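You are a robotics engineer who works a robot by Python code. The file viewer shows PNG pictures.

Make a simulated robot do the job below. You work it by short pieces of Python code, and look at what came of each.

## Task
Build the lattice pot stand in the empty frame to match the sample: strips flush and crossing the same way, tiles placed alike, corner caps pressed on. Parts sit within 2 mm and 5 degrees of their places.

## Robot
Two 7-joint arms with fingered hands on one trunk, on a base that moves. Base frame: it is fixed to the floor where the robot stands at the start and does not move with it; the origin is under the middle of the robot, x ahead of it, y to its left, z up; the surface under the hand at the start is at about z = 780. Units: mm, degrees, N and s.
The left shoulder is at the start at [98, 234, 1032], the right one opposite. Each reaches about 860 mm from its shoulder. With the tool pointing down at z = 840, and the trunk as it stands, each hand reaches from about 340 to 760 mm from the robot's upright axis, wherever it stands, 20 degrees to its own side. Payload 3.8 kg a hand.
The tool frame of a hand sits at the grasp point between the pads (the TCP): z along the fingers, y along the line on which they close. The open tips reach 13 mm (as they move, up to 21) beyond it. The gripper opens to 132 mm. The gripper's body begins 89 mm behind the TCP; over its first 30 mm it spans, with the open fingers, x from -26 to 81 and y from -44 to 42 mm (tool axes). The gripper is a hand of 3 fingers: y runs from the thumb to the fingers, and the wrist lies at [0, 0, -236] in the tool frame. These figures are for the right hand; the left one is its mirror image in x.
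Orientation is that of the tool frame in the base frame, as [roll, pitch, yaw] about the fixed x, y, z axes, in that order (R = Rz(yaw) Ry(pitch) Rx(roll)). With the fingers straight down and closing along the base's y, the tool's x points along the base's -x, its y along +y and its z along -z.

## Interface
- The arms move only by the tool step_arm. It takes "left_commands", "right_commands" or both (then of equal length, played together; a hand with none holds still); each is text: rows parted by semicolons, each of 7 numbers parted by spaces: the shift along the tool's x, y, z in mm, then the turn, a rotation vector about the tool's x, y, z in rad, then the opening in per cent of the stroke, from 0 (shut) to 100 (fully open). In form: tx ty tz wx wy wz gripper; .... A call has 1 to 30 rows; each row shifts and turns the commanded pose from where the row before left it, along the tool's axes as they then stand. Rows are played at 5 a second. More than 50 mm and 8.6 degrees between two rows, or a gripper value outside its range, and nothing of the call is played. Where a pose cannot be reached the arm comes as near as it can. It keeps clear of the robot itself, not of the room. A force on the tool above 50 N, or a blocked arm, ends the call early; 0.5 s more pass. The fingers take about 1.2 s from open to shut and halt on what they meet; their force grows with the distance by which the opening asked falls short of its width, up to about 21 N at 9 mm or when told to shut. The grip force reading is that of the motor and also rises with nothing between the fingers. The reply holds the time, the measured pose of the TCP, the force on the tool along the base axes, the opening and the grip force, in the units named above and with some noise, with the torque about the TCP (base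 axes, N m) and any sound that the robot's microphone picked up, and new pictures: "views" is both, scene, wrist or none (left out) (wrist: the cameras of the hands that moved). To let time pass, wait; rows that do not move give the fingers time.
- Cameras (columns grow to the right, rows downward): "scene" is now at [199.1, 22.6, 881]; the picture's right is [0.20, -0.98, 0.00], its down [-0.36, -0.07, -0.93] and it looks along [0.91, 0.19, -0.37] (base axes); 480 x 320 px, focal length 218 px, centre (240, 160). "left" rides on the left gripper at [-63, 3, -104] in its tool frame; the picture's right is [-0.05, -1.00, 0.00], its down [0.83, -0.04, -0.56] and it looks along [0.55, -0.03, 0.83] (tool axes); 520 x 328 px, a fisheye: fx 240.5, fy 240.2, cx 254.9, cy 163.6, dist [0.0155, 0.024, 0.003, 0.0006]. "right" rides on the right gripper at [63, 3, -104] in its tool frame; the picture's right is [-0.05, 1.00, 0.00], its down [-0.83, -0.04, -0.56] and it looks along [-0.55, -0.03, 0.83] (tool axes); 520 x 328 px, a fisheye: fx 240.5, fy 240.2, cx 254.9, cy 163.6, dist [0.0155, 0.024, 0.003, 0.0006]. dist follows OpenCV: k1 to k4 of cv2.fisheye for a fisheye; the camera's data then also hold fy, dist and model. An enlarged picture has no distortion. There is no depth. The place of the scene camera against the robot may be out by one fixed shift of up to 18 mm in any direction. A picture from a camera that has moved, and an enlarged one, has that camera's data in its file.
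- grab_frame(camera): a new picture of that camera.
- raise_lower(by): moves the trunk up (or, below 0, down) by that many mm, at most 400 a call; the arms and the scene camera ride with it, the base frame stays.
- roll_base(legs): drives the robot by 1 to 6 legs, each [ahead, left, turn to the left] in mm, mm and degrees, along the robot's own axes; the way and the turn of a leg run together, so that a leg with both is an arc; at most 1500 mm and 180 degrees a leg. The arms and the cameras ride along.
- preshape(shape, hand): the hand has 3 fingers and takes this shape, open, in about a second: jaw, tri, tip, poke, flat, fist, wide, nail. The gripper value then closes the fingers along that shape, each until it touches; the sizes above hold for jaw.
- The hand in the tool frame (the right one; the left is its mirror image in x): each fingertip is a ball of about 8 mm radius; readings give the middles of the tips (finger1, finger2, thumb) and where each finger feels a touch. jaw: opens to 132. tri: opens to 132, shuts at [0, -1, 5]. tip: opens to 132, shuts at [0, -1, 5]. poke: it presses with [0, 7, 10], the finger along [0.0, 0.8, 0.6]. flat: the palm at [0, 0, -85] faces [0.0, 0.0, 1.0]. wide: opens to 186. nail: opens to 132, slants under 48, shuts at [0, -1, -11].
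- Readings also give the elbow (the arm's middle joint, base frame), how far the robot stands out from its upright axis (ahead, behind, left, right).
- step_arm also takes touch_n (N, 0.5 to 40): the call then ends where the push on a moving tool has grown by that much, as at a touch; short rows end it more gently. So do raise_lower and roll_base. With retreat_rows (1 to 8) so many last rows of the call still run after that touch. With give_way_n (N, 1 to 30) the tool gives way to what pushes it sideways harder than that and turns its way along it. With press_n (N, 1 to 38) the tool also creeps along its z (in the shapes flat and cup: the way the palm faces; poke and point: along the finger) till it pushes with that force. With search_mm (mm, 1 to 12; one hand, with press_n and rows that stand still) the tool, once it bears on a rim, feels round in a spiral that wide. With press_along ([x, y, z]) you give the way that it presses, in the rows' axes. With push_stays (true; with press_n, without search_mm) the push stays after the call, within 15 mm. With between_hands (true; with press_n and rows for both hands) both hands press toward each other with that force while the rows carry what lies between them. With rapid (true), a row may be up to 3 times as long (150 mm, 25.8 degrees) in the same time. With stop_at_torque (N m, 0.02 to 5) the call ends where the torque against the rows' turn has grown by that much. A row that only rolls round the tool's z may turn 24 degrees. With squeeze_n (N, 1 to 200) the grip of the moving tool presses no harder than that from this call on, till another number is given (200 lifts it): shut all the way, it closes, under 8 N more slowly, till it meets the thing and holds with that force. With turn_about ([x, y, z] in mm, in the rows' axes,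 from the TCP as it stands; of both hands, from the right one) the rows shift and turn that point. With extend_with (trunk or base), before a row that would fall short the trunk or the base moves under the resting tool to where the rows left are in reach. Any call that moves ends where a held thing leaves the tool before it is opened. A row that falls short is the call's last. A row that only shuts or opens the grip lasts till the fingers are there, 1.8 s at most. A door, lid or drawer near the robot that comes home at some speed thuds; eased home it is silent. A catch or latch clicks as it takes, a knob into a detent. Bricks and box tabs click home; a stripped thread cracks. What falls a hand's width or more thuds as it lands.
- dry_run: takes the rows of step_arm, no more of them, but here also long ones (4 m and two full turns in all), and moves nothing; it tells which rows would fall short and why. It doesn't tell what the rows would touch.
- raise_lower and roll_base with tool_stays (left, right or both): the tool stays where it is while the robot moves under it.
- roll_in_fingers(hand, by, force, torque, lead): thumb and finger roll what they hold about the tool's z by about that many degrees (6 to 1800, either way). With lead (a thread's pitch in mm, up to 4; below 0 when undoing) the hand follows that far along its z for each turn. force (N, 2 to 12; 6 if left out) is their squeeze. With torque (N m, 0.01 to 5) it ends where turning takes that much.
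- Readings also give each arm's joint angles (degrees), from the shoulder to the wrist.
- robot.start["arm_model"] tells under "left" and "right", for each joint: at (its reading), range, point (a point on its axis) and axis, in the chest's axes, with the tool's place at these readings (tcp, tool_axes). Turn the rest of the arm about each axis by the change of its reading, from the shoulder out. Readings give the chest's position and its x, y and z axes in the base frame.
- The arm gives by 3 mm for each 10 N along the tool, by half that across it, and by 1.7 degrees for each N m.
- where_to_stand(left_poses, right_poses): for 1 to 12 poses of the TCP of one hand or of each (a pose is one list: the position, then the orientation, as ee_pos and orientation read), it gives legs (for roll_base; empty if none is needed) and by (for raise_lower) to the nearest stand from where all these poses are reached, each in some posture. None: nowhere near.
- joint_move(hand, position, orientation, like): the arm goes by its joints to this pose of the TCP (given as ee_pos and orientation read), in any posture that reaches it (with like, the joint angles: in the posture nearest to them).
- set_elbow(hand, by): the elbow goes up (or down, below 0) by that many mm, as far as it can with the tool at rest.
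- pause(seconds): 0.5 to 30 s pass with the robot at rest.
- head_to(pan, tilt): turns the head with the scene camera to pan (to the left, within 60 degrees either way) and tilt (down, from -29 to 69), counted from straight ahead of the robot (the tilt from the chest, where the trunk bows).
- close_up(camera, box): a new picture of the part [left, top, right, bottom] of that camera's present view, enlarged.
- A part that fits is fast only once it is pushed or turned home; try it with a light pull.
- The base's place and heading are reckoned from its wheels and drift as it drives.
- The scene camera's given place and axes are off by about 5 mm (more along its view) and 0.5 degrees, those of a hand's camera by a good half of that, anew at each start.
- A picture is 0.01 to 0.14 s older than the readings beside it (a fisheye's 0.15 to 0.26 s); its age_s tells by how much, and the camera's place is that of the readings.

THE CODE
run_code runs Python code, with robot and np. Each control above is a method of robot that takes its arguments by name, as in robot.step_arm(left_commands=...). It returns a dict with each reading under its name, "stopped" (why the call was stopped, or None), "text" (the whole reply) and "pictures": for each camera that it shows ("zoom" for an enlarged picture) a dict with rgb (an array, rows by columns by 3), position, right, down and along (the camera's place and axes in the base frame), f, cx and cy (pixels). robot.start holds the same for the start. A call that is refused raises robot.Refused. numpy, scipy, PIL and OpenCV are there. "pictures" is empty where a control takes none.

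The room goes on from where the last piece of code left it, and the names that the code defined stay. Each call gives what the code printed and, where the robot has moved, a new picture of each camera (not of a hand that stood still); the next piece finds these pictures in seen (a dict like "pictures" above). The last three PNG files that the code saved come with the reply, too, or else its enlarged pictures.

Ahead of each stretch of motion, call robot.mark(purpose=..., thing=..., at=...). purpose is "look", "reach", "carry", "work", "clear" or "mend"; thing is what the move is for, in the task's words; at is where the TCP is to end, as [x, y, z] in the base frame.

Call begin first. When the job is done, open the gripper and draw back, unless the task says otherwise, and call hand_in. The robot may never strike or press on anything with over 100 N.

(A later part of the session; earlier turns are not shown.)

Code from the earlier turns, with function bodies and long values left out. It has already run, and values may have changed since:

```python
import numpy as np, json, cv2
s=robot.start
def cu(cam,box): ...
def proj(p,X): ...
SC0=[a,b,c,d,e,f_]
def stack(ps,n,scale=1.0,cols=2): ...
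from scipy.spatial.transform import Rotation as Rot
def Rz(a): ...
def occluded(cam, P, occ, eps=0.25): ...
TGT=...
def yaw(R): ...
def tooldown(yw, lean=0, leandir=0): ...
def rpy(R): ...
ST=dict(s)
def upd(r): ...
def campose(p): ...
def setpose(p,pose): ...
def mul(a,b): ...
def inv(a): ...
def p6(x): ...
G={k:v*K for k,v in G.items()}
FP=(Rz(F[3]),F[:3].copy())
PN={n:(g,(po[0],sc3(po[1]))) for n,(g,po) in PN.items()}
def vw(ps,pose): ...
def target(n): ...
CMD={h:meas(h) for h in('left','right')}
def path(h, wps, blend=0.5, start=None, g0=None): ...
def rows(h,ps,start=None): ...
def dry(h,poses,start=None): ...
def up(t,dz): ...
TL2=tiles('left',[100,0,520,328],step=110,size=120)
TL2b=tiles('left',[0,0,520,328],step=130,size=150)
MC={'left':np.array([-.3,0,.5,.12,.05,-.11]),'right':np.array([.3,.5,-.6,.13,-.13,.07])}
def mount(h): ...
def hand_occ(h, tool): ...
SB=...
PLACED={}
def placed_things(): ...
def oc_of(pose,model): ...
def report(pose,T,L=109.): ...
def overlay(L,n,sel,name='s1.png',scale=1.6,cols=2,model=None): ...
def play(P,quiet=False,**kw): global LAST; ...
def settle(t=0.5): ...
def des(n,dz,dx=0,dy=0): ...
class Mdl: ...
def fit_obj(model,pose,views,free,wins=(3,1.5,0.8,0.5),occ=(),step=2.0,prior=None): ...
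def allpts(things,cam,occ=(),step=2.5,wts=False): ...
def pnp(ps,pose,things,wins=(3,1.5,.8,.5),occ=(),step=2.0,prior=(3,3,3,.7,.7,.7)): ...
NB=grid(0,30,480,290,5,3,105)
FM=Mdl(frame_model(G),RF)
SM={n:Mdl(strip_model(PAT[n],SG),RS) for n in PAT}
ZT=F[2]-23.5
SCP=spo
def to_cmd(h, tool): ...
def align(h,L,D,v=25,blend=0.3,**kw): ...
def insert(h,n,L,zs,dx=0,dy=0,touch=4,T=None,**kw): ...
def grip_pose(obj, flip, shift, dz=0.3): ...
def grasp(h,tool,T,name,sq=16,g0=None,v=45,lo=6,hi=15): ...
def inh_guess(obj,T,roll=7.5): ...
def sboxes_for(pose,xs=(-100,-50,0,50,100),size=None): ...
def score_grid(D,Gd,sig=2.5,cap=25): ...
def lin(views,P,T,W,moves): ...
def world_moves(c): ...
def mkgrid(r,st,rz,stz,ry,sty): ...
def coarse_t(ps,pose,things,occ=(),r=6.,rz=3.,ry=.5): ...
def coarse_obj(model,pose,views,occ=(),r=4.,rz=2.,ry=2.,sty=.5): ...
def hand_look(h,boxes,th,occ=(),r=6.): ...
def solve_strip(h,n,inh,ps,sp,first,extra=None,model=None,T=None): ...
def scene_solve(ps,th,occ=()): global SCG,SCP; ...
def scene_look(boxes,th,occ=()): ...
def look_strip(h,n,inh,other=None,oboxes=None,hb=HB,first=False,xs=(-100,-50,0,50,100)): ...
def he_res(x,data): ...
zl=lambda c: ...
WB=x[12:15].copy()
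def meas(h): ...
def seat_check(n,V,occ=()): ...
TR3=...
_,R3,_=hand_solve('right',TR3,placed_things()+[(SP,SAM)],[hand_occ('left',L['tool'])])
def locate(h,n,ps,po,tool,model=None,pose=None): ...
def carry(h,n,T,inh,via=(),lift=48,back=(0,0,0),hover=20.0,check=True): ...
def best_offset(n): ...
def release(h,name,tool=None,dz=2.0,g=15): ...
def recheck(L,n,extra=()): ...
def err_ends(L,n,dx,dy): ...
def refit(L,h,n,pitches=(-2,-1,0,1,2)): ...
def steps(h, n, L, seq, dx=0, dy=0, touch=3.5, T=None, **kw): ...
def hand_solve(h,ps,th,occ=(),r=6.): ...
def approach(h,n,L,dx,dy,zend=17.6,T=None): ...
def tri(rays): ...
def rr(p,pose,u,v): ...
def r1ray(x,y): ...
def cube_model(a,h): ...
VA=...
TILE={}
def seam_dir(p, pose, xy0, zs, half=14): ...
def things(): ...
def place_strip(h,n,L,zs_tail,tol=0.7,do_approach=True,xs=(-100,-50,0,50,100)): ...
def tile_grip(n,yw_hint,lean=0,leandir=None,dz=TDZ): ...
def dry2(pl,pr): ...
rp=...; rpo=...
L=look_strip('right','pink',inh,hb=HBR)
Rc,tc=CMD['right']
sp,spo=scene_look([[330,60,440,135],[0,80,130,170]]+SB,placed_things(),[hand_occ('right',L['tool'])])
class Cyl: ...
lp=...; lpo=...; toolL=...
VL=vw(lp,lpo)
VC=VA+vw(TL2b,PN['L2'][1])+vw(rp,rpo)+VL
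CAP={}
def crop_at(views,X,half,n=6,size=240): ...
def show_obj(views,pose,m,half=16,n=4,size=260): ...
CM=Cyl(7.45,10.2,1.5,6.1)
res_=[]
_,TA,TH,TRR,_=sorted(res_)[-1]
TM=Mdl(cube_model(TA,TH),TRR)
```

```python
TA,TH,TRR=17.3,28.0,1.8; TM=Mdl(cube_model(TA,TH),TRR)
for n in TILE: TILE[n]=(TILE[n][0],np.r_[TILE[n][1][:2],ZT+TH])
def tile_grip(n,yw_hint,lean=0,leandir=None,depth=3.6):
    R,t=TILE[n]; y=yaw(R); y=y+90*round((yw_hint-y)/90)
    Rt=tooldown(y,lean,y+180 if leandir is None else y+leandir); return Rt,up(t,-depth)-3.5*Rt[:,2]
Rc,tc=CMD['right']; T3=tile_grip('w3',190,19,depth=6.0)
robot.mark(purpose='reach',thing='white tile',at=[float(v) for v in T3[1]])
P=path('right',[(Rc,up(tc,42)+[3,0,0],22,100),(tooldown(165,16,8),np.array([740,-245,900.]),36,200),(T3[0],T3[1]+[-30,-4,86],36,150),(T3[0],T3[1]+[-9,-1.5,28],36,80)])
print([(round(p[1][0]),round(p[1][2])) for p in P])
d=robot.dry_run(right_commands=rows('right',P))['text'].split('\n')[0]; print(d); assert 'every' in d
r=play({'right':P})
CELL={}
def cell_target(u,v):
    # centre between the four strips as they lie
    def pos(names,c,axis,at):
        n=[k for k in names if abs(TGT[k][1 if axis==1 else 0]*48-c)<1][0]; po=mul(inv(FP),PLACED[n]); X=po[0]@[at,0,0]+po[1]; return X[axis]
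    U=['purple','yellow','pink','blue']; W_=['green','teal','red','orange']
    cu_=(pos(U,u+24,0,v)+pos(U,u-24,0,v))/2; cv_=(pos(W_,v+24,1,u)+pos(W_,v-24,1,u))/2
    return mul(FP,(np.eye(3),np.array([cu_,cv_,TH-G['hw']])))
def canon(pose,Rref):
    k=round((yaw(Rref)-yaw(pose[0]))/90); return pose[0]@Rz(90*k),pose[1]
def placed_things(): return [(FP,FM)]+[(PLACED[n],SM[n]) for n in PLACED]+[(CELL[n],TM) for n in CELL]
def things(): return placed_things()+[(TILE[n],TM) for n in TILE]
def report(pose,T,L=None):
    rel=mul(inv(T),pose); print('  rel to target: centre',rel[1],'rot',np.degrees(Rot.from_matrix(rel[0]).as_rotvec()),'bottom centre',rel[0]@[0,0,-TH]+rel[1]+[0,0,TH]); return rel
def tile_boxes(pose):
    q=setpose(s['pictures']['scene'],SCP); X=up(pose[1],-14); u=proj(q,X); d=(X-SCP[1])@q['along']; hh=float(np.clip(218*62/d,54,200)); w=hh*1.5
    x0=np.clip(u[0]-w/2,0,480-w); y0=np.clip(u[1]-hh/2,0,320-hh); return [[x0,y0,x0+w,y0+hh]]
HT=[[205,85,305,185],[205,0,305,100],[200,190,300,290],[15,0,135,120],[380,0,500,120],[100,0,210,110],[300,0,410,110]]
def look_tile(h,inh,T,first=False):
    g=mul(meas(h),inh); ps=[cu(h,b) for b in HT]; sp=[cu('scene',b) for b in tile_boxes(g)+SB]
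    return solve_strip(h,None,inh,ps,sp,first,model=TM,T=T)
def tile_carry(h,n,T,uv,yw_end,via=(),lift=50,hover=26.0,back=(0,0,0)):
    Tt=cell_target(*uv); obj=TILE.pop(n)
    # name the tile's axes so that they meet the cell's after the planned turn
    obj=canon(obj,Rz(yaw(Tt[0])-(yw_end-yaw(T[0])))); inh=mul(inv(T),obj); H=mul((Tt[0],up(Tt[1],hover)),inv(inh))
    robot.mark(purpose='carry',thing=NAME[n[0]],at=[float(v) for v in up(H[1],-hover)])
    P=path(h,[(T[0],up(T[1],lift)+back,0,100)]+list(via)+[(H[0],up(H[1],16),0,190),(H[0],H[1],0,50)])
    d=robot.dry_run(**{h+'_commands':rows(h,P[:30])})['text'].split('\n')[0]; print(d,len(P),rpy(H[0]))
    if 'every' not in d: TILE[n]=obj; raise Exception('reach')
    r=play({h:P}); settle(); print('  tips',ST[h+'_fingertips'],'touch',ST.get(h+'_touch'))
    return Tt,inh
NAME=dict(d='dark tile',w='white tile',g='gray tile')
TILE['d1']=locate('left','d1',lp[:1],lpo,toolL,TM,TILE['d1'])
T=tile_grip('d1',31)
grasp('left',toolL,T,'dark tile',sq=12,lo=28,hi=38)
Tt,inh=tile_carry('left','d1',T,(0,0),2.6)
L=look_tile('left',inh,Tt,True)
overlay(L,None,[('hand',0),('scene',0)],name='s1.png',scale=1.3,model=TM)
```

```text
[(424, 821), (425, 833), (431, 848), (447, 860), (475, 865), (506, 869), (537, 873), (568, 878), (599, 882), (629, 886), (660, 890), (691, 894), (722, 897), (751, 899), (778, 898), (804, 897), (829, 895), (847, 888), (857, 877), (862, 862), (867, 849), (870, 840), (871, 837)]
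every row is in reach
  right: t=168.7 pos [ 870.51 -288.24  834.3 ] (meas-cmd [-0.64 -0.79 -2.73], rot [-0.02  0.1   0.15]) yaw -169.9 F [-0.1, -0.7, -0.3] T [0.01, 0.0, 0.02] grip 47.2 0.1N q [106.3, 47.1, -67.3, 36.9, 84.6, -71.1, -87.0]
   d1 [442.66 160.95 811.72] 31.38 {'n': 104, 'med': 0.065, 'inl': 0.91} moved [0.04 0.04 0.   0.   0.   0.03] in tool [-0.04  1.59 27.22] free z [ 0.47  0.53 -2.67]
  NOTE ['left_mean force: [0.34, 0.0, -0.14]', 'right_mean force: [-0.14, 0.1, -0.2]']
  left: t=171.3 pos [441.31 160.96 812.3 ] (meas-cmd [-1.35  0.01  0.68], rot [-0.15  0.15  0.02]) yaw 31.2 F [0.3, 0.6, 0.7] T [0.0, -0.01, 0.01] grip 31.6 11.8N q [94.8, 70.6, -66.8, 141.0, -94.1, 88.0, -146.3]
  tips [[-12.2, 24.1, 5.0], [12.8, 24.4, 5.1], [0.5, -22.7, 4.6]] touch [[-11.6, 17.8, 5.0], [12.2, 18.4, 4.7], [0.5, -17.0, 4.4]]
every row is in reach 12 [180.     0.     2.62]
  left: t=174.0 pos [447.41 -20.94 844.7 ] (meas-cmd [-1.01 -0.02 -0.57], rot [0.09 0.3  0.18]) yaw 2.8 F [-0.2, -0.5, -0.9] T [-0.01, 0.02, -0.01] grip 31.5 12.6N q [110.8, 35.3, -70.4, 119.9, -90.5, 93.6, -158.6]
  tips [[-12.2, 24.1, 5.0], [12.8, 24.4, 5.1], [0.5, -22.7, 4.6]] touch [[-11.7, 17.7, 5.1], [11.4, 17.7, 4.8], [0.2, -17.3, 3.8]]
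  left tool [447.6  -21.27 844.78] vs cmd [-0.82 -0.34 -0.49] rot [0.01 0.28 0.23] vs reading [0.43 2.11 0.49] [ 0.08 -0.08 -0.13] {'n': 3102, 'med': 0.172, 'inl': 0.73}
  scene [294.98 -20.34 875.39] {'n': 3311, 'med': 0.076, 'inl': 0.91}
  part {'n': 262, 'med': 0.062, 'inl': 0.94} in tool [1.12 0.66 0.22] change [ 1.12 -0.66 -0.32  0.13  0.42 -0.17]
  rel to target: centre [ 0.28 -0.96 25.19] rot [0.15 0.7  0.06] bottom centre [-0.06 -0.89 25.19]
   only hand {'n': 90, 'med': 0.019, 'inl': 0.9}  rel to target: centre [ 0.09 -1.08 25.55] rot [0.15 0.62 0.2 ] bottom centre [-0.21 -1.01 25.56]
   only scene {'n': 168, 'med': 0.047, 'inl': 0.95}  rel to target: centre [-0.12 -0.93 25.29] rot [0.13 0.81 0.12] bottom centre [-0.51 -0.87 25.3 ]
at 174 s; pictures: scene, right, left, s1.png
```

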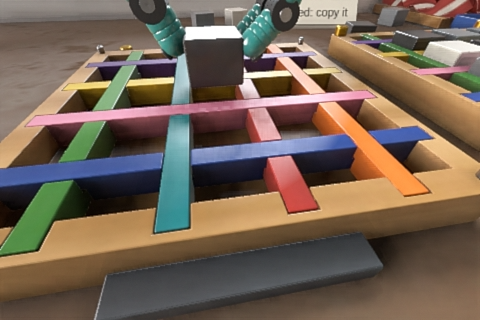

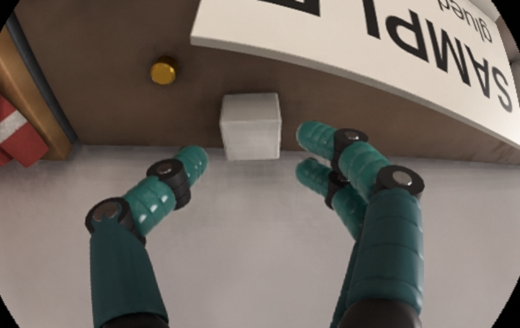

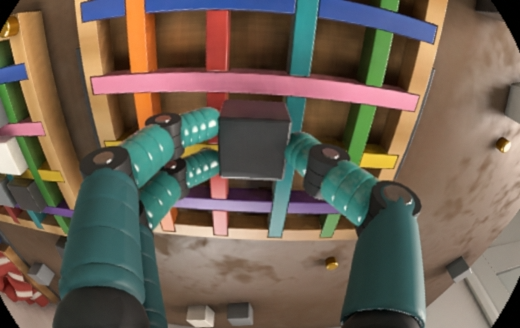

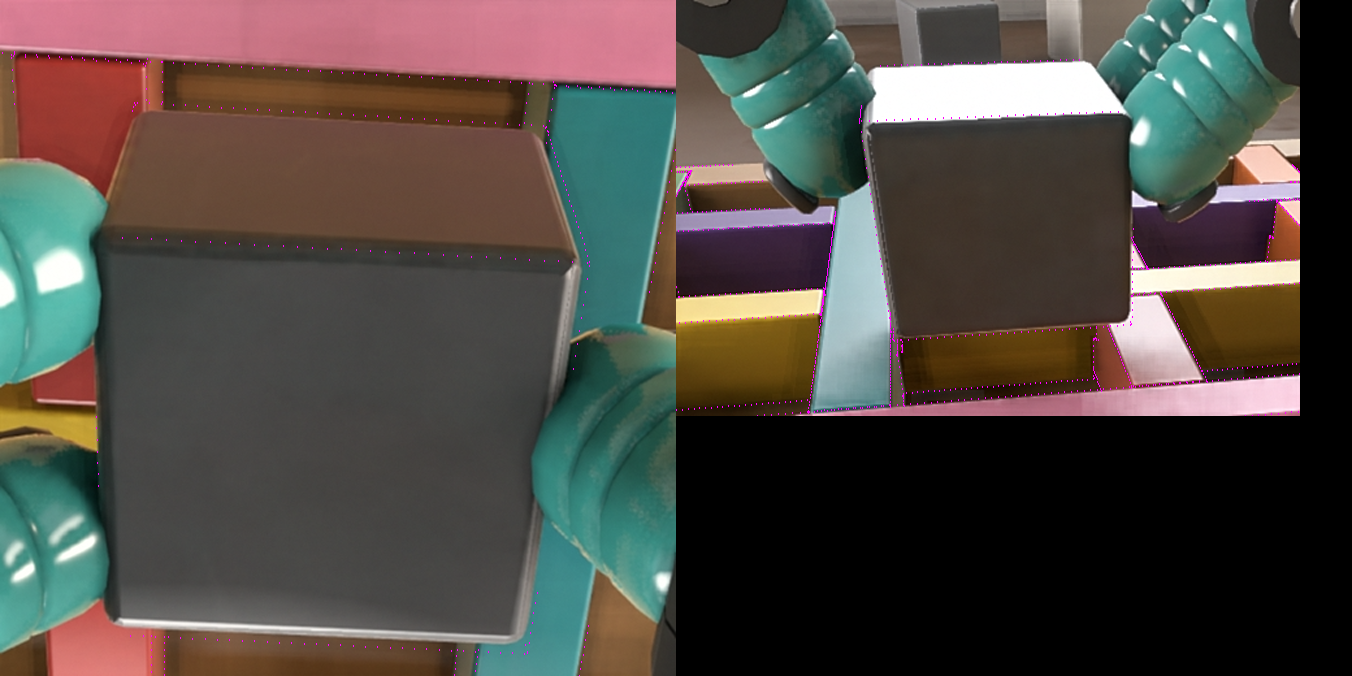

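```python
def tile_err(L,Tt):
    rel=mul(inv(Tt),L['pose']); b=rel[0]@[0,0,-TH]+rel[1]+[0,0,TH]; return b,yaw(rel[0])
def tile_steps(h,L,Tt,zs,gain=1.0,touch=3.5,off=(0,0)):
    b,_=tile_err(L,Tt); return steps(h,None,L,[(z,0) for z in zs],b[0]*(1-gain)+off[0],b[1]*(1-gain)+off[1],touch=touch,T=Tt)
def place_tile(h,L,Tt,tail,tol=0.75,do_approach=True):
    if do_approach:
        r,inh=approach(h,None,L,0,0,zend=17.8,T=Tt); L=look_tile(h,inh,Tt)
    b,yw=tile_err(L,Tt); print('ERR',b,yw)
    if max(abs(b[:2]))<tol and abs(yw)<1:
        r,inh=tile_steps(h,L,Tt,[b[2]-.8,b[2]-2]+tail,gain=.7); settle(); L=look_tile(h,inh,Tt)
    overlay(L,None,[('hand',0),('scene',0)],name='s1.png',scale=1.0,model=TM); return L
L=place_tile('left',L,Tt,[14,11.5,9,6.5,4.5,3.2])
```

```text
left: t=175.5 pos [446.71 -19.14 835.9 ] (meas-cmd [-0.56  1.18 -1.48], rot [0.14 0.11 0.34]) yaw 2.9 F [0.2, 0.5, 0.0] T [0.0, 0.03, 0.0] grip 31.5 11.7N q [110.1, 35.4, -71.3, 120.6, -92.3, 93.1, -158.2]
  left tool [448.28 -19.86 836.5 ] vs cmd [ 1.01  0.46 -0.87] rot [0.04 0.22 0.29] vs reading [ 0.52  1.08 -0.33] [ 0.07  0.06 -0.05] {'n': 2998, 'med': 0.179, 'inl': 0.74}
  scene [294.98 -20.36 875.39] {'n': 3023, 'med': 0.078, 'inl': 0.91}
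  part {'n': 272, 'med': 0.068, 'inl': 0.95} in tool [1.15 0.72 0.25] change [ 0.03 -0.06 -0.04  0.03  0.16  0.26]
  rel to target: centre [ 1.06  0.35 16.89] rot [0.05 0.09 0.32] bottom centre [ 1.02  0.37 16.89]
   only hand {'n': 90, 'med': 0.025, 'inl': 0.78}  rel to target: centre [ 1.69  0.68 15.12] rot [-0.01  0.14  0.35] bottom centre [ 1.63  0.68 15.12]
   only scene {'n': 182, 'med': 0.047, 'inl': 0.94}  rel to target: centre [ 0.63  0.35 17.02] rot [0.07 0.21 0.4 ] bottom centre [ 0.52  0.38 17.02]
ERR [ 1.02  0.37 16.89] 0.31919370584972195
at 176 s; pictures: scene, left, s1.png
```

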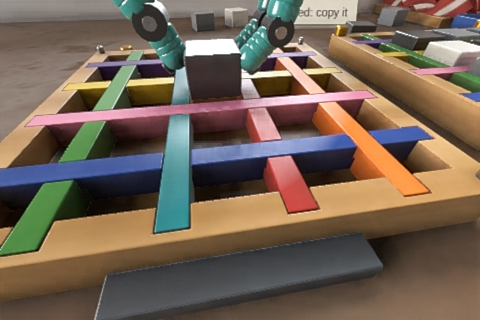

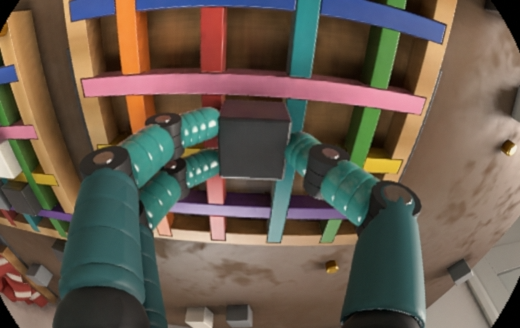

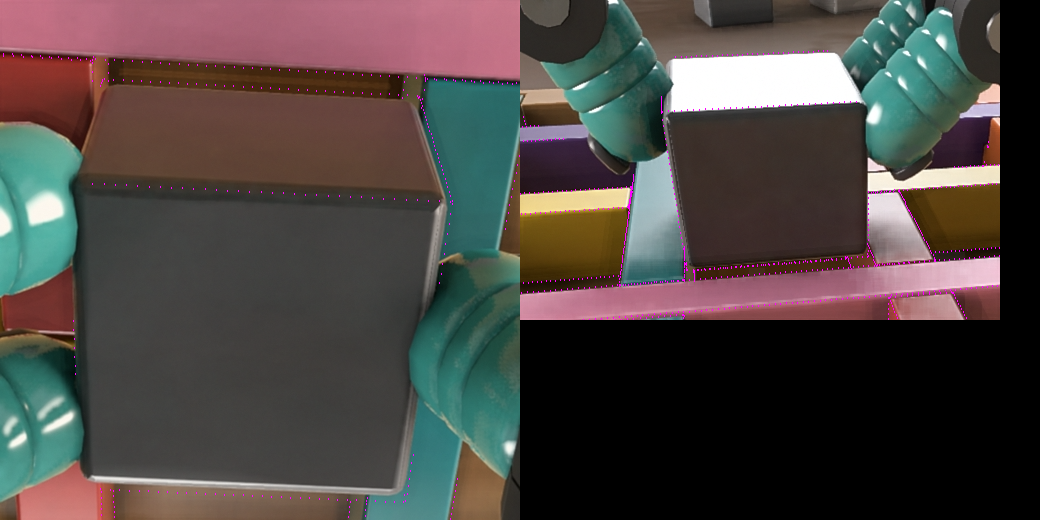

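```python
r,inh=tile_steps('left',L,Tt,[16.7,16.2,15.3,14,11.5,9,6.5,4.5,3.2],gain=.85); settle(); L=look_tile('left',inh,Tt)
overlay(L,None,[('hand',0),('scene',0)],name='s1.png',scale=1.0,model=TM)
```

```text
NOTE ["stopped in row 7 (left hand): the force on the tool changed by as much as was asked; the commanded pose now lies on the row's line, as far along as the tool got"]
  STOPPED stopped in row 7 (left hand): the force on the tool changed by as much as was asked; the commanded pose now lies on the row's line, as far along as the tool got
  left: t=177.8 pos [446.01 -21.74 832.4 ] (meas-cmd [-1.38 -1.55  9.59], rot [0.29 0.2  0.06]) yaw 2.3 F [-1.3, 1.2, 0.6] T [0.0, -0.01, -0.02] grip 31.6 12.3N q [109.8, 35.1, -71.6, 120.5, -92.9, 92.9, -158.7]
  left tool [447.87 -21.01 833.29] vs cmd [1.86 0.73 0.89] rot [-0.21  0.14  0.05] vs reading [ 0.91  1.18 -0.1 ] [ 0.15  0.04 -0.02] {'n': 2913, 'med': 0.175, 'inl': 0.76}
  scene [294.82 -20.36 875.4 ] {'n': 2870, 'med': 0.078, 'inl': 0.92}
  part {'n': 231, 'med': 0.051, 'inl': 0.98} in tool [1.12 0.67 0.06] change [-0.03  0.06  0.2   0.05 -0.25  0.08]
  rel to target: centre [ 0.56 -0.73 13.88] rot [ 0.11 -0.13 -0.1 ] bottom centre [ 0.62 -0.68 13.88]
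   only hand {'n': 93, 'med': 0.038, 'inl': 0.81}  rel to target: centre [ 0.6  -0.71 13.97] rot [ 0.08  0.08 -0.16] bottom centre [ 0.56 -0.67 13.97]
   only scene {'n': 140, 'med': 0.043, 'inl': 0.96}  rel to target: centre [ 0.47 -0.74 13.9 ] rot [ 0.12 -0.14 -0.07] bottom centre [ 0.54 -0.68 13.9 ]
at 178 s; pictures: scene, left, s1.png
```

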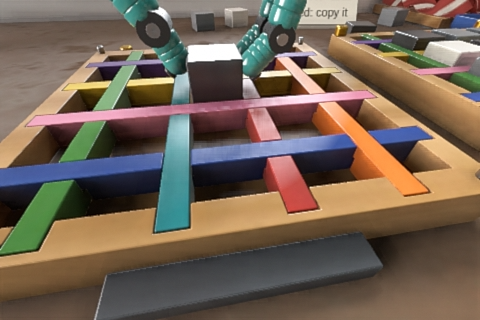

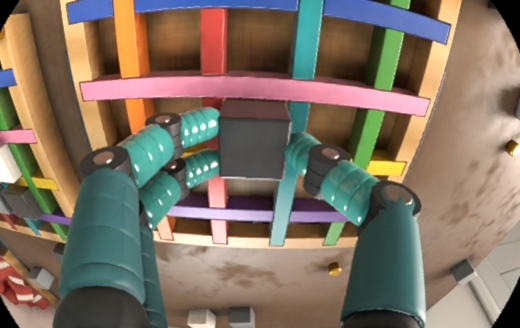

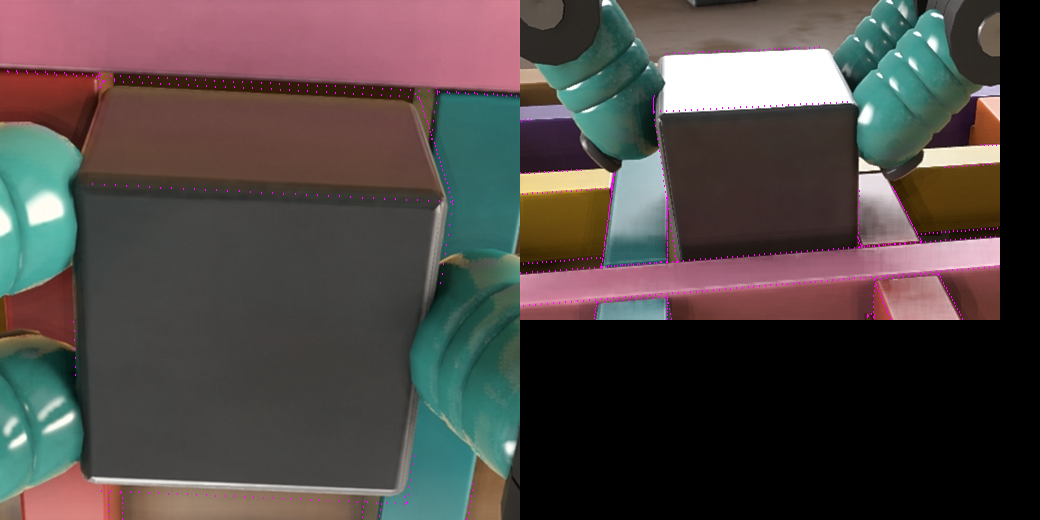

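```python
r,inh=tile_steps('left',L,Tt,[13.6,12.8,11,9,6.5,4.5,3.2],gain=1.0,touch=5); settle(); L=look_tile('left',inh,Tt)
overlay(L,None,[('hand',0),('scene',0)],name='s1.png',scale=1.0,model=TM)
```

```text
left: t=180.2 pos [446.61 -20.24 822.4 ] (meas-cmd [-0.66  0.07 -0.22], rot [ 0.02 -0.23  0.  ]) yaw 2.4 F [1.2, -0.5, 1.4] T [-0.03, 0.01, 0.0] grip 31.6 12.1N q [108.7, 34.9, -72.7, 120.6, -94.6, 92.2, -158.6]
  left tool [447.34 -20.17 821.78] vs cmd [ 0.07  0.13 -0.84] rot [-0.11  0.05 -0.05] vs reading [-0.15  1.65 -0.38] [ 0.11  0.   -0.06] {'n': 2683, 'med': 0.171, 'inl': 0.75}
  scene [294.9  -20.38 875.41] {'n': 2970, 'med': 0.084, 'inl': 0.89}
  part {'n': 172, 'med': 0.028, 'inl': 0.83} in tool [ 0.08  0.81 -0.24] change [-1.04 -0.14  0.28  0.03  0.31  0.09]
  rel to target: centre [-0.96 -0.01  2.65] rot [ 0.12  0.21 -0.01] bottom centre [-1.06  0.05  2.65]
   only hand {'n': 62, 'med': 0.019, 'inl': 0.97}  rel to target: centre [-1.24 -0.03  2.65] rot [ 0.12 -1.06 -0.05] bottom centre [-0.72  0.03  2.66]
   only scene {'n': 110, 'med': 0.033, 'inl': 0.93}  rel to target: centre [-0.96  0.02  2.65] rot [ 0.12  0.25 -0.03] bottom centre [-1.08  0.08  2.65]
at 181 s; pictures: scene, left, s1.png
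```

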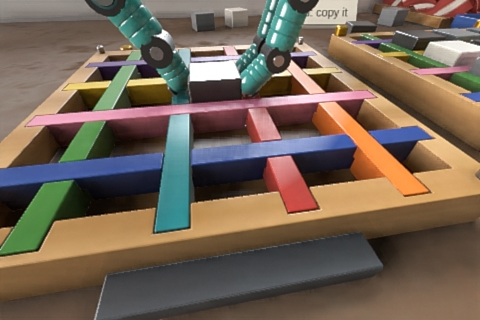

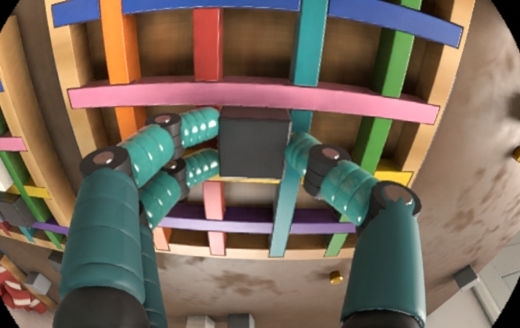

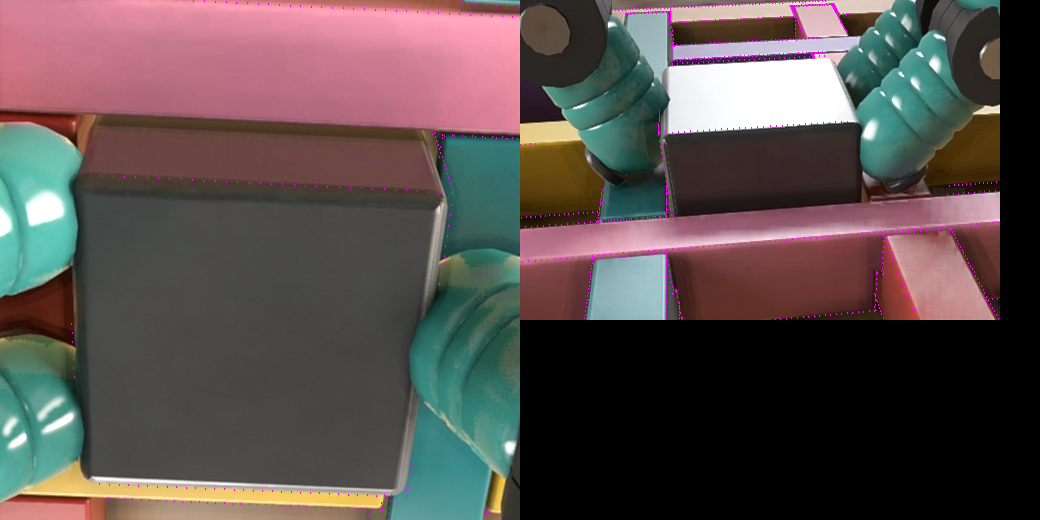

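```python
def release_tile(h,name,tool,dz=2.0,g=31):
    CMD[h]=(CMD[h][0],tool[1].copy()); Rc,tc=CMD[h]; robot.mark(purpose='clear',thing=name,at=[float(v) for v in up(tc,45)])
    return play({h:[(Rc,up(tc,dz*.2),g-7),(Rc,up(tc,dz*.6),g-2),(Rc,up(tc,dz),g)]})
def goto(h,wps,name,at):
    robot.mark(purpose='reach',thing=name,at=[float(v) for v in at])
    P=path(h,wps); d=dry(h,P[::2]+[P[-1]]) if len(P)>30 else robot.dry_run(**{h+'_commands':rows(h,P)})['text'].split('\n')[0]; print(d,len(P)); assert 'every' in d
    r=play({h:P}); settle(); return r
def check_cells(names=None):
    sp,spo=scene_look(NB,placed_things()); V=vw(sp,spo)
    for n in (CELL if names is None else names):
        oc=[oc_of(*x) for x in placed_things() if x[0] is not CELL[n]]
        p_,st=fit_obj(TM,CELL[n],V,range(6),occ=oc,wins=(2,1,.7),step=1.5,prior=(.4,.4,5,2,2,2)); rel=mul(inv(FP),p_)
        print('  cell',n,'top over lattice',rel[1],'rot',np.degrees(Rot.from_matrix(rel[0]).as_rotvec()),st)
    return sp,spo
release_tile('left','dark tile',L['tool']); CELL['d1']=Tt
Rc,tc=CMD['left']; TG2=tile_grip('g2',106,5,-106-20)
goto('left',[(Rc,up(tc,40),35,100),(TG2[0],up(TG2[1],50)+[-20,0,0],36,190),(TG2[0],up(TG2[1],26),36,90)],'gray tile',TG2[1])
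sp,spo=check_cells()
rp=[cu('right',b) for b in [[205,80,295,170],[125,35,205,115],[170,0,330,70]]]
def rel_locate(h,n,ps,model=None,pose=None,fr=(0,1,5),r=4):
    # camera from the readings; part located against it
    g=campose(ps[0]); po=mul(g,p6(MC[h])); po=(po[0],po[1]+WB); tool=mul(po,inv(mount(h))); tool=(tool[0],(tool[1]+meas(h)[1])/2); po=mul(tool,mount(h))
    m=TM if model is None else model; g0=TILE[n] if pose is None else pose; ho=[hand_occ(h,tool)]; V=vw(ps,po)
    g2,x=coarse_obj(m,g0,V,ho,r=r,rz=0,ry=(0 if model is CM else 6),sty=2)
    p_,st=fit_obj(m,g2,V,fr,occ=ho,wins=(1.5,1,.7),step=1.5); p4,st4=fit_obj(m,g2,V,list(fr)+[2],occ=ho,wins=(1.5,1,.7),step=1.5)
    print('  ',n,p_[1],round(yaw(p_[0]),1),st,'moved',p_[1]-g0[1],'tool',tool[1],'vs cmd',tool[1]-CMD[h][1],'free z',p4[1]-p_[1],st4); return p_,tool,V
TILE['w3'],toolR,V=rel_locate('right','w3',rp)
CAP['c4'],_,_=rel_locate('right','c4',rp,CM,CAP['c4'],(0,1))
stack(show_obj(V,TILE['w3'],TM,32,1,420)+show_obj(V,CAP['c4'],CM,20,1,420),'s1.png')
```

```text
left: t=181.9 pos [446.41 -20.04 822.9 ] (meas-cmd [-0.94  0.13 -0.88], rot [ 0.11 -0.12 -0.1 ]) yaw 2.3 F [0.6, -0.2, -0.1] T [0.01, 0.01, -0.02] grip 40.4 0.0N q [108.9, 35.0, -72.5, 120.7, -94.2, 92.4, -158.7]
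every row is in reach 20
  left: t=186.1 pos [771.91  -9.14 836.9 ] (meas-cmd [-0.24  1.3  -0.71], rot [-0.01  0.15  0.19]) yaw 106.2 F [0.2, 0.3, 0.4] T [0.0, 0.04, 0.0] grip 47.8 0.0N q [115.9, 19.4, -69.8, 36.6, -96.9, 86.8, -122.0]
  scene [294.95 -20.4  875.43] {'n': 6030, 'med': 0.09, 'inl': 0.89}
  cell d1 top over lattice [ 9.27 -0.27  8.95] rot [ 0.13 -0.26 -0.22] {'n': 157, 'med': 0.047, 'inl': 0.96}
   w3 [ 880.44 -285.91  811.72] 9.1 {'n': 174, 'med': 0.083, 'inl': 0.94} moved [-0.83 -0.16  0.  ] tool [ 870.75 -286.97  834.32] vs cmd [-0.4   0.48 -2.7 ] free z [-0.31 -0.04  0.39] {'n': 176, 'med': 0.031, 'inl': 0.94}
   c4 [ 847.39 -340.63  793.92] 0.0 {'n': 251, 'med': 0.089, 'inl': 0.92} moved [-0.56 -0.38  0.  ] tool [ 870.75 -286.97  834.32] vs cmd [-0.4   0.48 -2.7 ] free z [-0.21  0.11  0.37] {'n': 251, 'med': 0.086, 'inl': 0.92}
at 187 s; pictures: scene, left, s1.png
```

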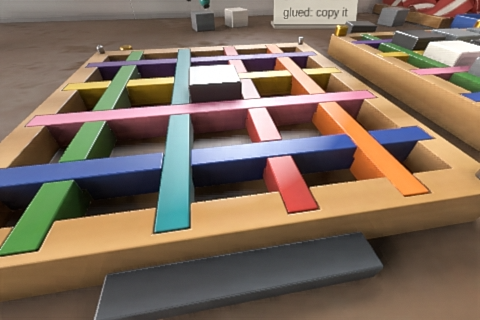

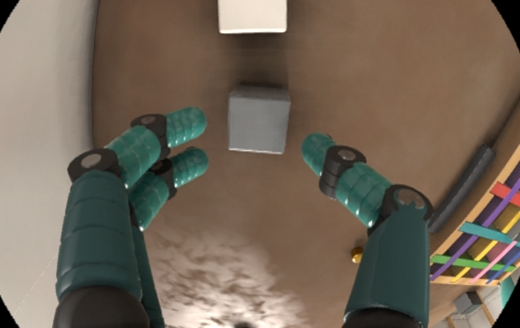

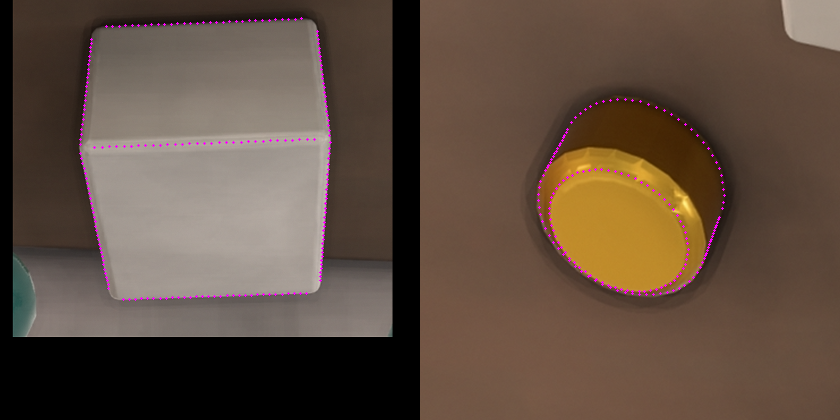

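```python
def check_cells(names=None):
    sp,spo=scene_look(NB,placed_things()); V=vw(sp,spo)
    for n in (CELL if names is None else names):
        oc=[oc_of(*x) for x in placed_things() if x[0] is not CELL[n]]
        p_,st=fit_obj(TM,CELL[n],V,[1,2,3,4,5],occ=oc,wins=(2,1,.7),step=1.5); rel=mul(inv(FP),p_)
        print('  cell',n,'top over lattice',rel[1],'rot',np.degrees(Rot.from_matrix(rel[0]).as_rotvec()),st)
    return sp,spo
T=tile_grip('w3',190,19,depth=5.2)
grasp('right',(CMD['right'][0],toolR[1]),T,'white tile',sq=12,lo=28,hi=38)
via=[(T[0],T[1]+[-32,0,96],0,110),(tooldown(205,19,25),np.array([760,-255,905.]),0,160)]
Tt,inh=tile_carry('right','w3',T,(0,-48),272.6,via=via,lift=40,back=(-8,0,0))
L=look_tile('right',inh,Tt,True)
overlay(L,None,[('hand',0),('scene',0)],name='s1.png',scale=1.0,model=TM)
```

```text
NOTE ['left_mean force: [0.06, -0.03, -0.11]', 'right_mean force: [-0.13, 0.28, 0.3]']
  right: t=189.1 pos [ 879.41 -286.04  810.5 ] (meas-cmd [0.09 0.05 0.67], rot [0.06 0.21 0.12]) yaw -170.8 F [-0.7, -0.5, 0.4] T [0.0, 0.0, 0.02] grip 30.9 12.2N q [106.1, 41.6, -66.6, 26.9, 84.6, -68.9, -91.4]
  tips [[10.8, 22.4, 5.2], [-12.2, 22.7, 4.6], [-0.4, -24.6, 3.9]] touch [[11.9, 16.9, 4.9], [-11.9, 17.2, 5.4], [0.1, -17.9, 4.0]]
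every row is in reach 22 [-180.     19.    -87.38]
  right: t=194.1 pos [448.71 -70.54 845.1 ] (meas-cmd [-1.96 -0.39  1.62], rot [-0.11  0.18  0.34]) yaw -87.1 F [0.6, -0.1, -0.1] T [0.01, -0.01, -0.01] grip 30.5 12.3N q [97.9, 67.8, -64.0, 138.2, 90.0, -72.0, -90.3]
  tips [[10.8, 22.4, 5.2], [-12.2, 22.7, 4.6], [-0.4, -24.6, 3.9]] touch [[11.8, 16.5, 4.6], [-11.3, 16.4, 5.1], [-0.8, -17.3, 4.2]]
  right tool [450.08 -69.53 844.32] vs cmd [-0.59  0.62  0.84] rot [-0.07  0.2   0.36] vs reading [ 1.72 -0.95 -1.35] [0.11 0.04 0.03] {'n': 2456, 'med': 0.134, 'inl': 0.82}
  scene [294.65 -20.38 873.01] {'n': 3371, 'med': 0.082, 'inl': 0.9}
  part {'n': 288, 'med': 0.047, 'inl': 0.97} in tool [-1.4  -0.16 -0.5 ] change [ 0.16  0.02 -0.96  0.26 -0.62 -0.03]
  rel to target: centre [-0.4   0.66 25.88] rot [ 0.2  -0.42  0.34] bottom centre [-0.2   0.76 25.88]
   only hand {'n': 98, 'med': 0.023, 'inl': 0.95}  rel to target: centre [-0.47  0.13 26.22] rot [ 0.36 -0.35  0.17] bottom centre [-0.29  0.31 26.23]
   only scene {'n': 190, 'med': 0.04, 'inl': 0.98}  rel to target: centre [-0.76  0.8  26.04] rot [ 0.09 -0.4   0.3 ] bottom centre [-0.57  0.85 26.04]
at 195 s; pictures: scene, right, s1.png
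```

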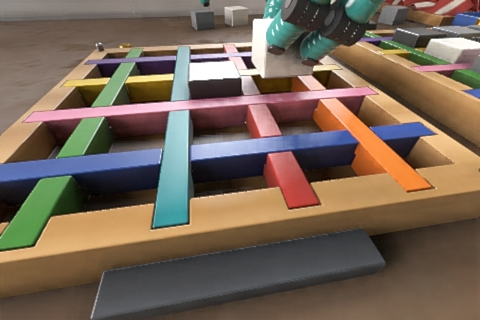

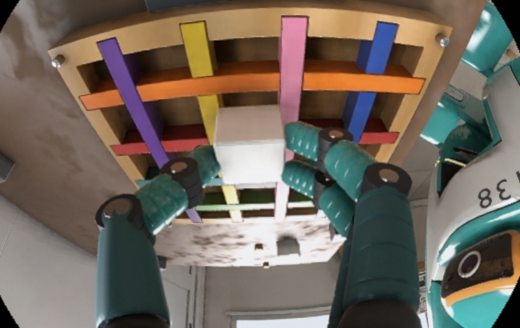

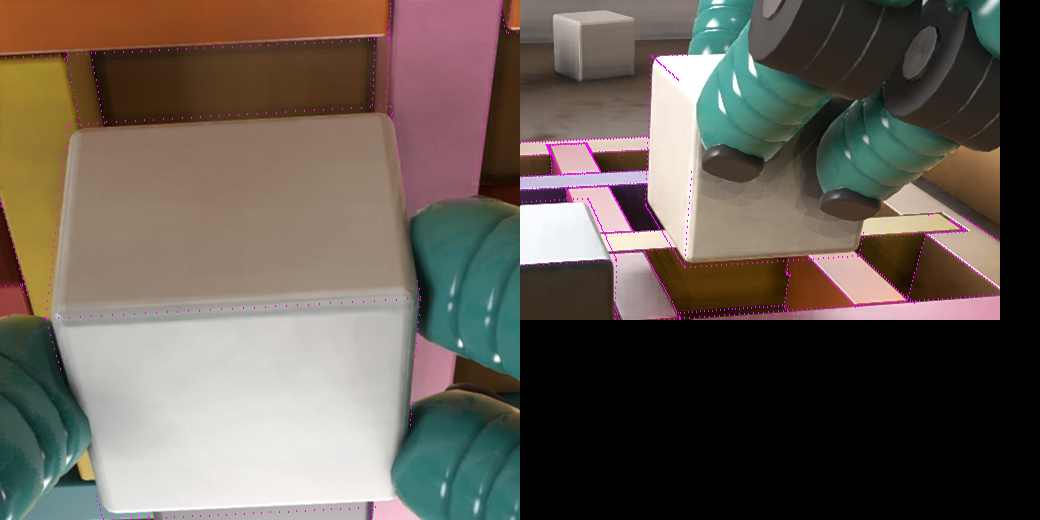

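```python
r,inh=tile_steps('right',L,Tt,[24.5,22,19.5,17.5,16,14.6,13,11.3,9.8],gain=.9,touch=5); settle(); L=look_tile('right',inh,Tt)
overlay(L,None,[('hand',0),('scene',0)],name='s1.png',scale=1.0,model=TM)
```

```text
right: t=196.8 pos [450.61 -71.14 828.9 ] (meas-cmd [ 0.13 -1.04  0.66], rot [0.2  0.25 0.24]) yaw -87.7 F [0.7, -0.1, 0.0] T [0.02, 0.02, 0.01] grip 30.5 11.8N q [95.8, 67.4, -65.2, 137.7, 87.5, -71.1, -90.4]
  right tool [450.82 -70.46 828.25] vs cmd [ 0.34 -0.36  0.01] rot [0.24 0.23 0.13] vs reading [ 1.22 -1.41 -0.98] [ 0.02 -0.09 -0.1 ] {'n': 2120, 'med': 0.129, 'inl': 0.8}
  scene [294.65 -20.42 873.02] {'n': 3179, 'med': 0.092, 'inl': 0.89}
  part {'n': 168, 'med': 0.071, 'inl': 0.88} in tool [-1.9  -0.08 -0.7 ] change [-0.08  0.41  0.35 -1.74 -0.22 -0.1 ]
  rel to target: centre [ 0.23  0.11 10.16] rot [-1.43 -0.21 -0.34] bottom centre [ 0.33 -0.59 10.17]
   only hand {'n': 74, 'med': 0.041, 'inl': 0.96}  rel to target: centre [ 0.27 -0.05 10.31] rot [-1.7   0.18 -0.27] bottom centre [ 0.18 -0.89 10.32]
   only scene {'n': 87, 'med': 0.046, 'inl': 0.86}  rel to target: centre [ 0.14 -0.18  9.98] rot [-0.29 -0.24 -0.26] bottom centre [ 0.26 -0.32  9.98]
at 197 s; pictures: scene, right, s1.png
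```

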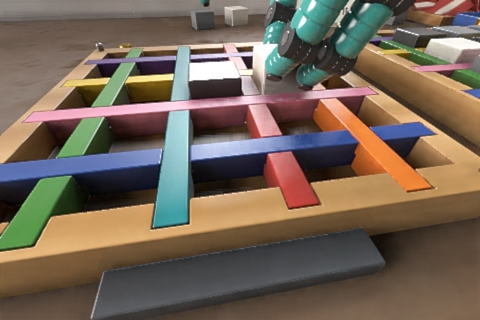

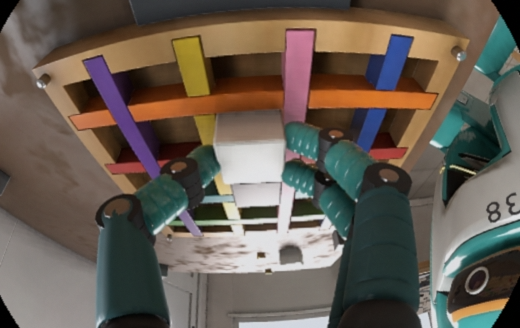

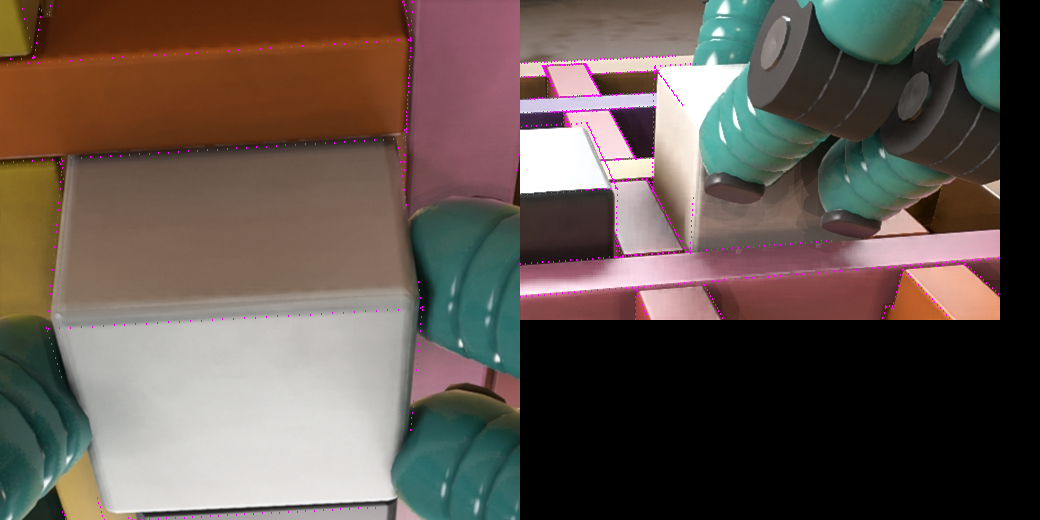

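```python
best=None
for yw in range(-45,45,10):
    g=(Rz(yw),TILE['g3'][1]); V3=vw(TR3[:2],R3); g,xx=coarse_obj(TM,g,V3,r=14,rz=0,ry=5,sty=2.5)
    p_,st=fit_obj(TM,g,V3,[0,1,5],wins=(2,1,.7))
    if st and (best is None or st['n']*st['inl']>best[0]): best=(st['n']*st['inl'],p_,st)
TILE['g3']=best[1]; print(best[1][1],yaw(best[1][0]),best[2])
release_tile('right','white tile',L['tool'],dz=1.5); CELL['w3']=Tt
Rc,tc=CMD['right']; TG3=tile_grip('g3',160,0,depth=1.9); print(rpy(TG3[0]))
goto('right',[(Rc,up(tc,36),35,100),(TG3[0],up(TG3[1],52)+[-25,8,0],36,190),(TG3[0],up(TG3[1],26),36,90)],'gray tile',TG3[1])
sp,spo=check_cells()
lp,lpo,toolL=hand_look('left',[[215,75,300,165],[205,0,300,70],[420,130,520,240],[410,210,520,320]],placed_things()+[(TILE[n],TM) for n in('w2',)])
TILE['g2']=locate('left','g2',lp[:1],lpo,toolL,TM,TILE['g2'])
p_,tl,V=rel_locate('left','g2',lp[:1])
stack(show_obj(vw(lp[:1],lpo),TILE['g2'],TM,32,1,420)+show_obj(V3,TILE['g3'],TM,40,1,420),'s1.png')
```

```text
[ 770.44 -388.38  811.72] 17.325223227642546 {'n': 196, 'med': 0.156, 'inl': 0.71}
  right: t=198.7 pos [450.91 -70.54 829.4 ] (meas-cmd [ 0.09 -0.08 -0.35], rot [0.2  0.25 0.24]) yaw -87.7 F [0.4, 0.0, -0.1] T [-0.01, -0.02, -0.01] grip 39.4 0.2N q [95.9, 67.4, -65.1, 137.7, 87.6, -71.1, -90.4]
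[-180.      0.   -162.67]
every row is in reach 18
  right: t=202.8 pos [ 769.91 -387.94  837.8 ] (meas-cmd [-0.53  0.45 -1.52], rot [ 0.13 -0.07  0.27]) yaw -162.4 F [0.2, 0.2, -0.9] T [0.03, 0.02, -0.02] grip 46.5 0.0N q [105.3, 59.1, -69.5, 43.1, 90.2, -90.4, -100.1]
  scene [294.53 -20.36 872.44] {'n': 5839, 'med': 0.099, 'inl': 0.87}
  cell d1 top over lattice [ 0.46 -0.29 12.21] rot [-0.54  0.91 -2.1 ] {'n': 146, 'med': 0.068, 'inl': 0.75}
  cell w3 top over lattice [  0.45 -47.8   11.87] rot [-1.69 -0.12 -0.97] {'n': 194, 'med': 0.13, 'inl': 0.8}
  left tool [771.82  -8.22 837.65] vs cmd [-0.33  2.22  0.05] rot [-0.06 -0.11  0.01] vs reading [-0.37  0.97  0.67] [ 0.16 -0.05 -0.05] {'n': 1652, 'med': 0.192, 'inl': 0.63}
   g2 [772.97 -10.38 811.72] 15.91 {'n': 104, 'med': 0.103, 'inl': 0.94} moved [ 0.56  0.01  0.    0.    0.   -0.2 ] in tool [-1.02 -1.36 25.99] free z [ 0.1  -0.18  0.67]
   g2 [773.11 -11.29 811.72] 15.8 {'n': 137, 'med': 0.037, 'inl': 0.95} moved [ 0.14 -0.91  0.  ] tool [771.95  -9.09 837.12] vs cmd [-0.2   1.35 -0.49] free z [ 0.01 -0.02  0.08] {'n': 137, 'med': 0.033, 'inl': 0.95}
at 203 s; pictures: scene, right, s1.png
```

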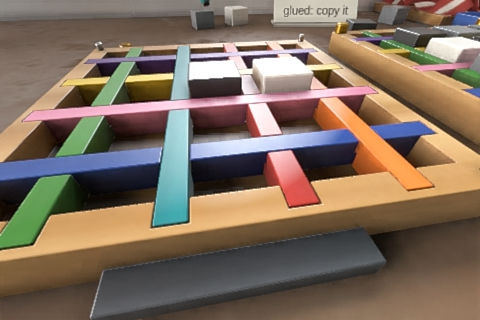

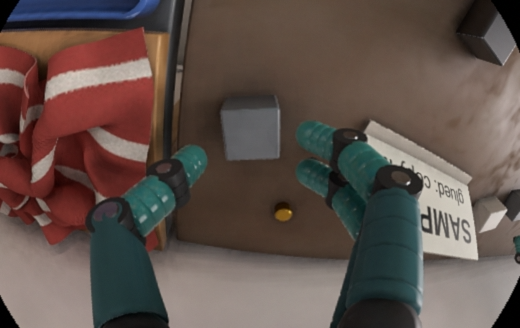

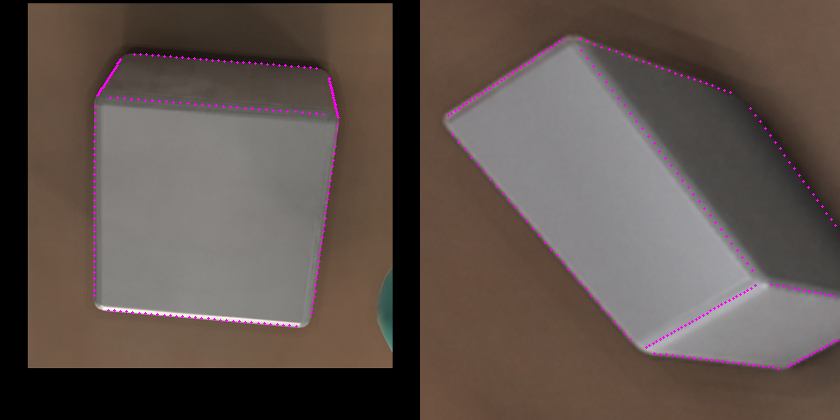

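```python
T=tile_grip('g2',106,4,-106-20,depth=3.2)
d=dry('left',[T,(T[0],up(T[1],50)+[-15,0,0])]); print(d); assert 'every' in d
grasp('left',toolL,T,'gray tile',sq=12,lo=28,hi=38)
Tt,inh=tile_carry('left','g2',T,(48,0),182.6,back=(-15,0,0))
L=look_tile('left',inh,Tt,True)
overlay(L,None,[('hand',0),('scene',0)],name='s1.png',scale=1.0,model=TM)
```

```text
every row is in reach
  NOTE ['left_mean force: [0.12, 0.14, -0.23]', 'right_mean force: [-0.23, 0.02, -0.1]']
  left: t=206.0 pos [773.61 -12.84 811.8 ] (meas-cmd [ 0.86 -2.55 -0.21], rot [ 0.19 -0.42  0.28]) yaw 106.1 F [0.7, 0.2, -0.2] T [0.04, -0.02, 0.0] grip 32.2 12.1N q [115.4, 15.9, -70.5, 30.6, -97.3, 85.3, -124.6]
  tips [[-11.4, 23.4, 4.7], [11.8, 23.6, 4.4], [0.0, -23.6, 4.1]] touch [[-11.5, 18.2, 3.9], [11.5, 18.1, 3.7], [-0.5, -17.0, 3.2]]
every row is in reach 17 [ 176.76    2.35 -177.45]
  left: t=210.0 pos [496.01 -20.34 843.2 ] (meas-cmd [-0.22 -1.44 -2.46], rot [ 0.16 -0.04  0.35]) yaw -177.1 F [-0.2, 0.5, -0.1] T [0.03, 0.0, -0.01] grip 32.2 12.0N q [111.8, 34.5, -71.3, 111.4, -92.4, 96.5, 13.9]
  tips [[-11.4, 23.4, 4.7], [11.8, 23.6, 4.4], [-0.4, -22.7, 3.9]] touch [[-11.8, 18.2, 4.7], [12.1, 19.1, 4.4], [0.1, -16.4, 3.8]]
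  left tool [496.97 -20.06 844.08] vs cmd [ 0.74 -1.17 -1.58] rot [0.23 0.23 0.44] vs reading [ 2.32  0.53 -1.64] [-0.23  0.06 -0.06] {'n': 2459, 'med': 0.148, 'inl': 0.8}
  scene [294.98 -20.4  875.6 ] {'n': 3607, 'med': 0.091, 'inl': 0.87}
  part {'n': 222, 'med': 0.039, 'inl': 0.93} in tool [ 2.22  0.81 -0.16] change [-2.37  0.6   0.4  -0.15 -1.01 -0.12]
  rel to target: centre [-1.69 -0.62 24.83] rot [ 0.1  -0.79  0.32] bottom centre [-1.3  -0.57 24.84]
   only hand {'n': 85, 'med': 0.015, 'inl': 0.95}  rel to target: centre [-1.71 -0.65 24.8 ] rot [ 0.12 -0.81  0.37] bottom centre [-1.31 -0.59 24.8 ]
   only scene {'n': 136, 'med': 0.041, 'inl': 0.96}  rel to target: centre [-2.45 -0.51 25.03] rot [ 0.04 -0.49  0.32] bottom centre [-2.21 -0.49 25.04]
at 210 s; pictures: scene, left, s1.png
```

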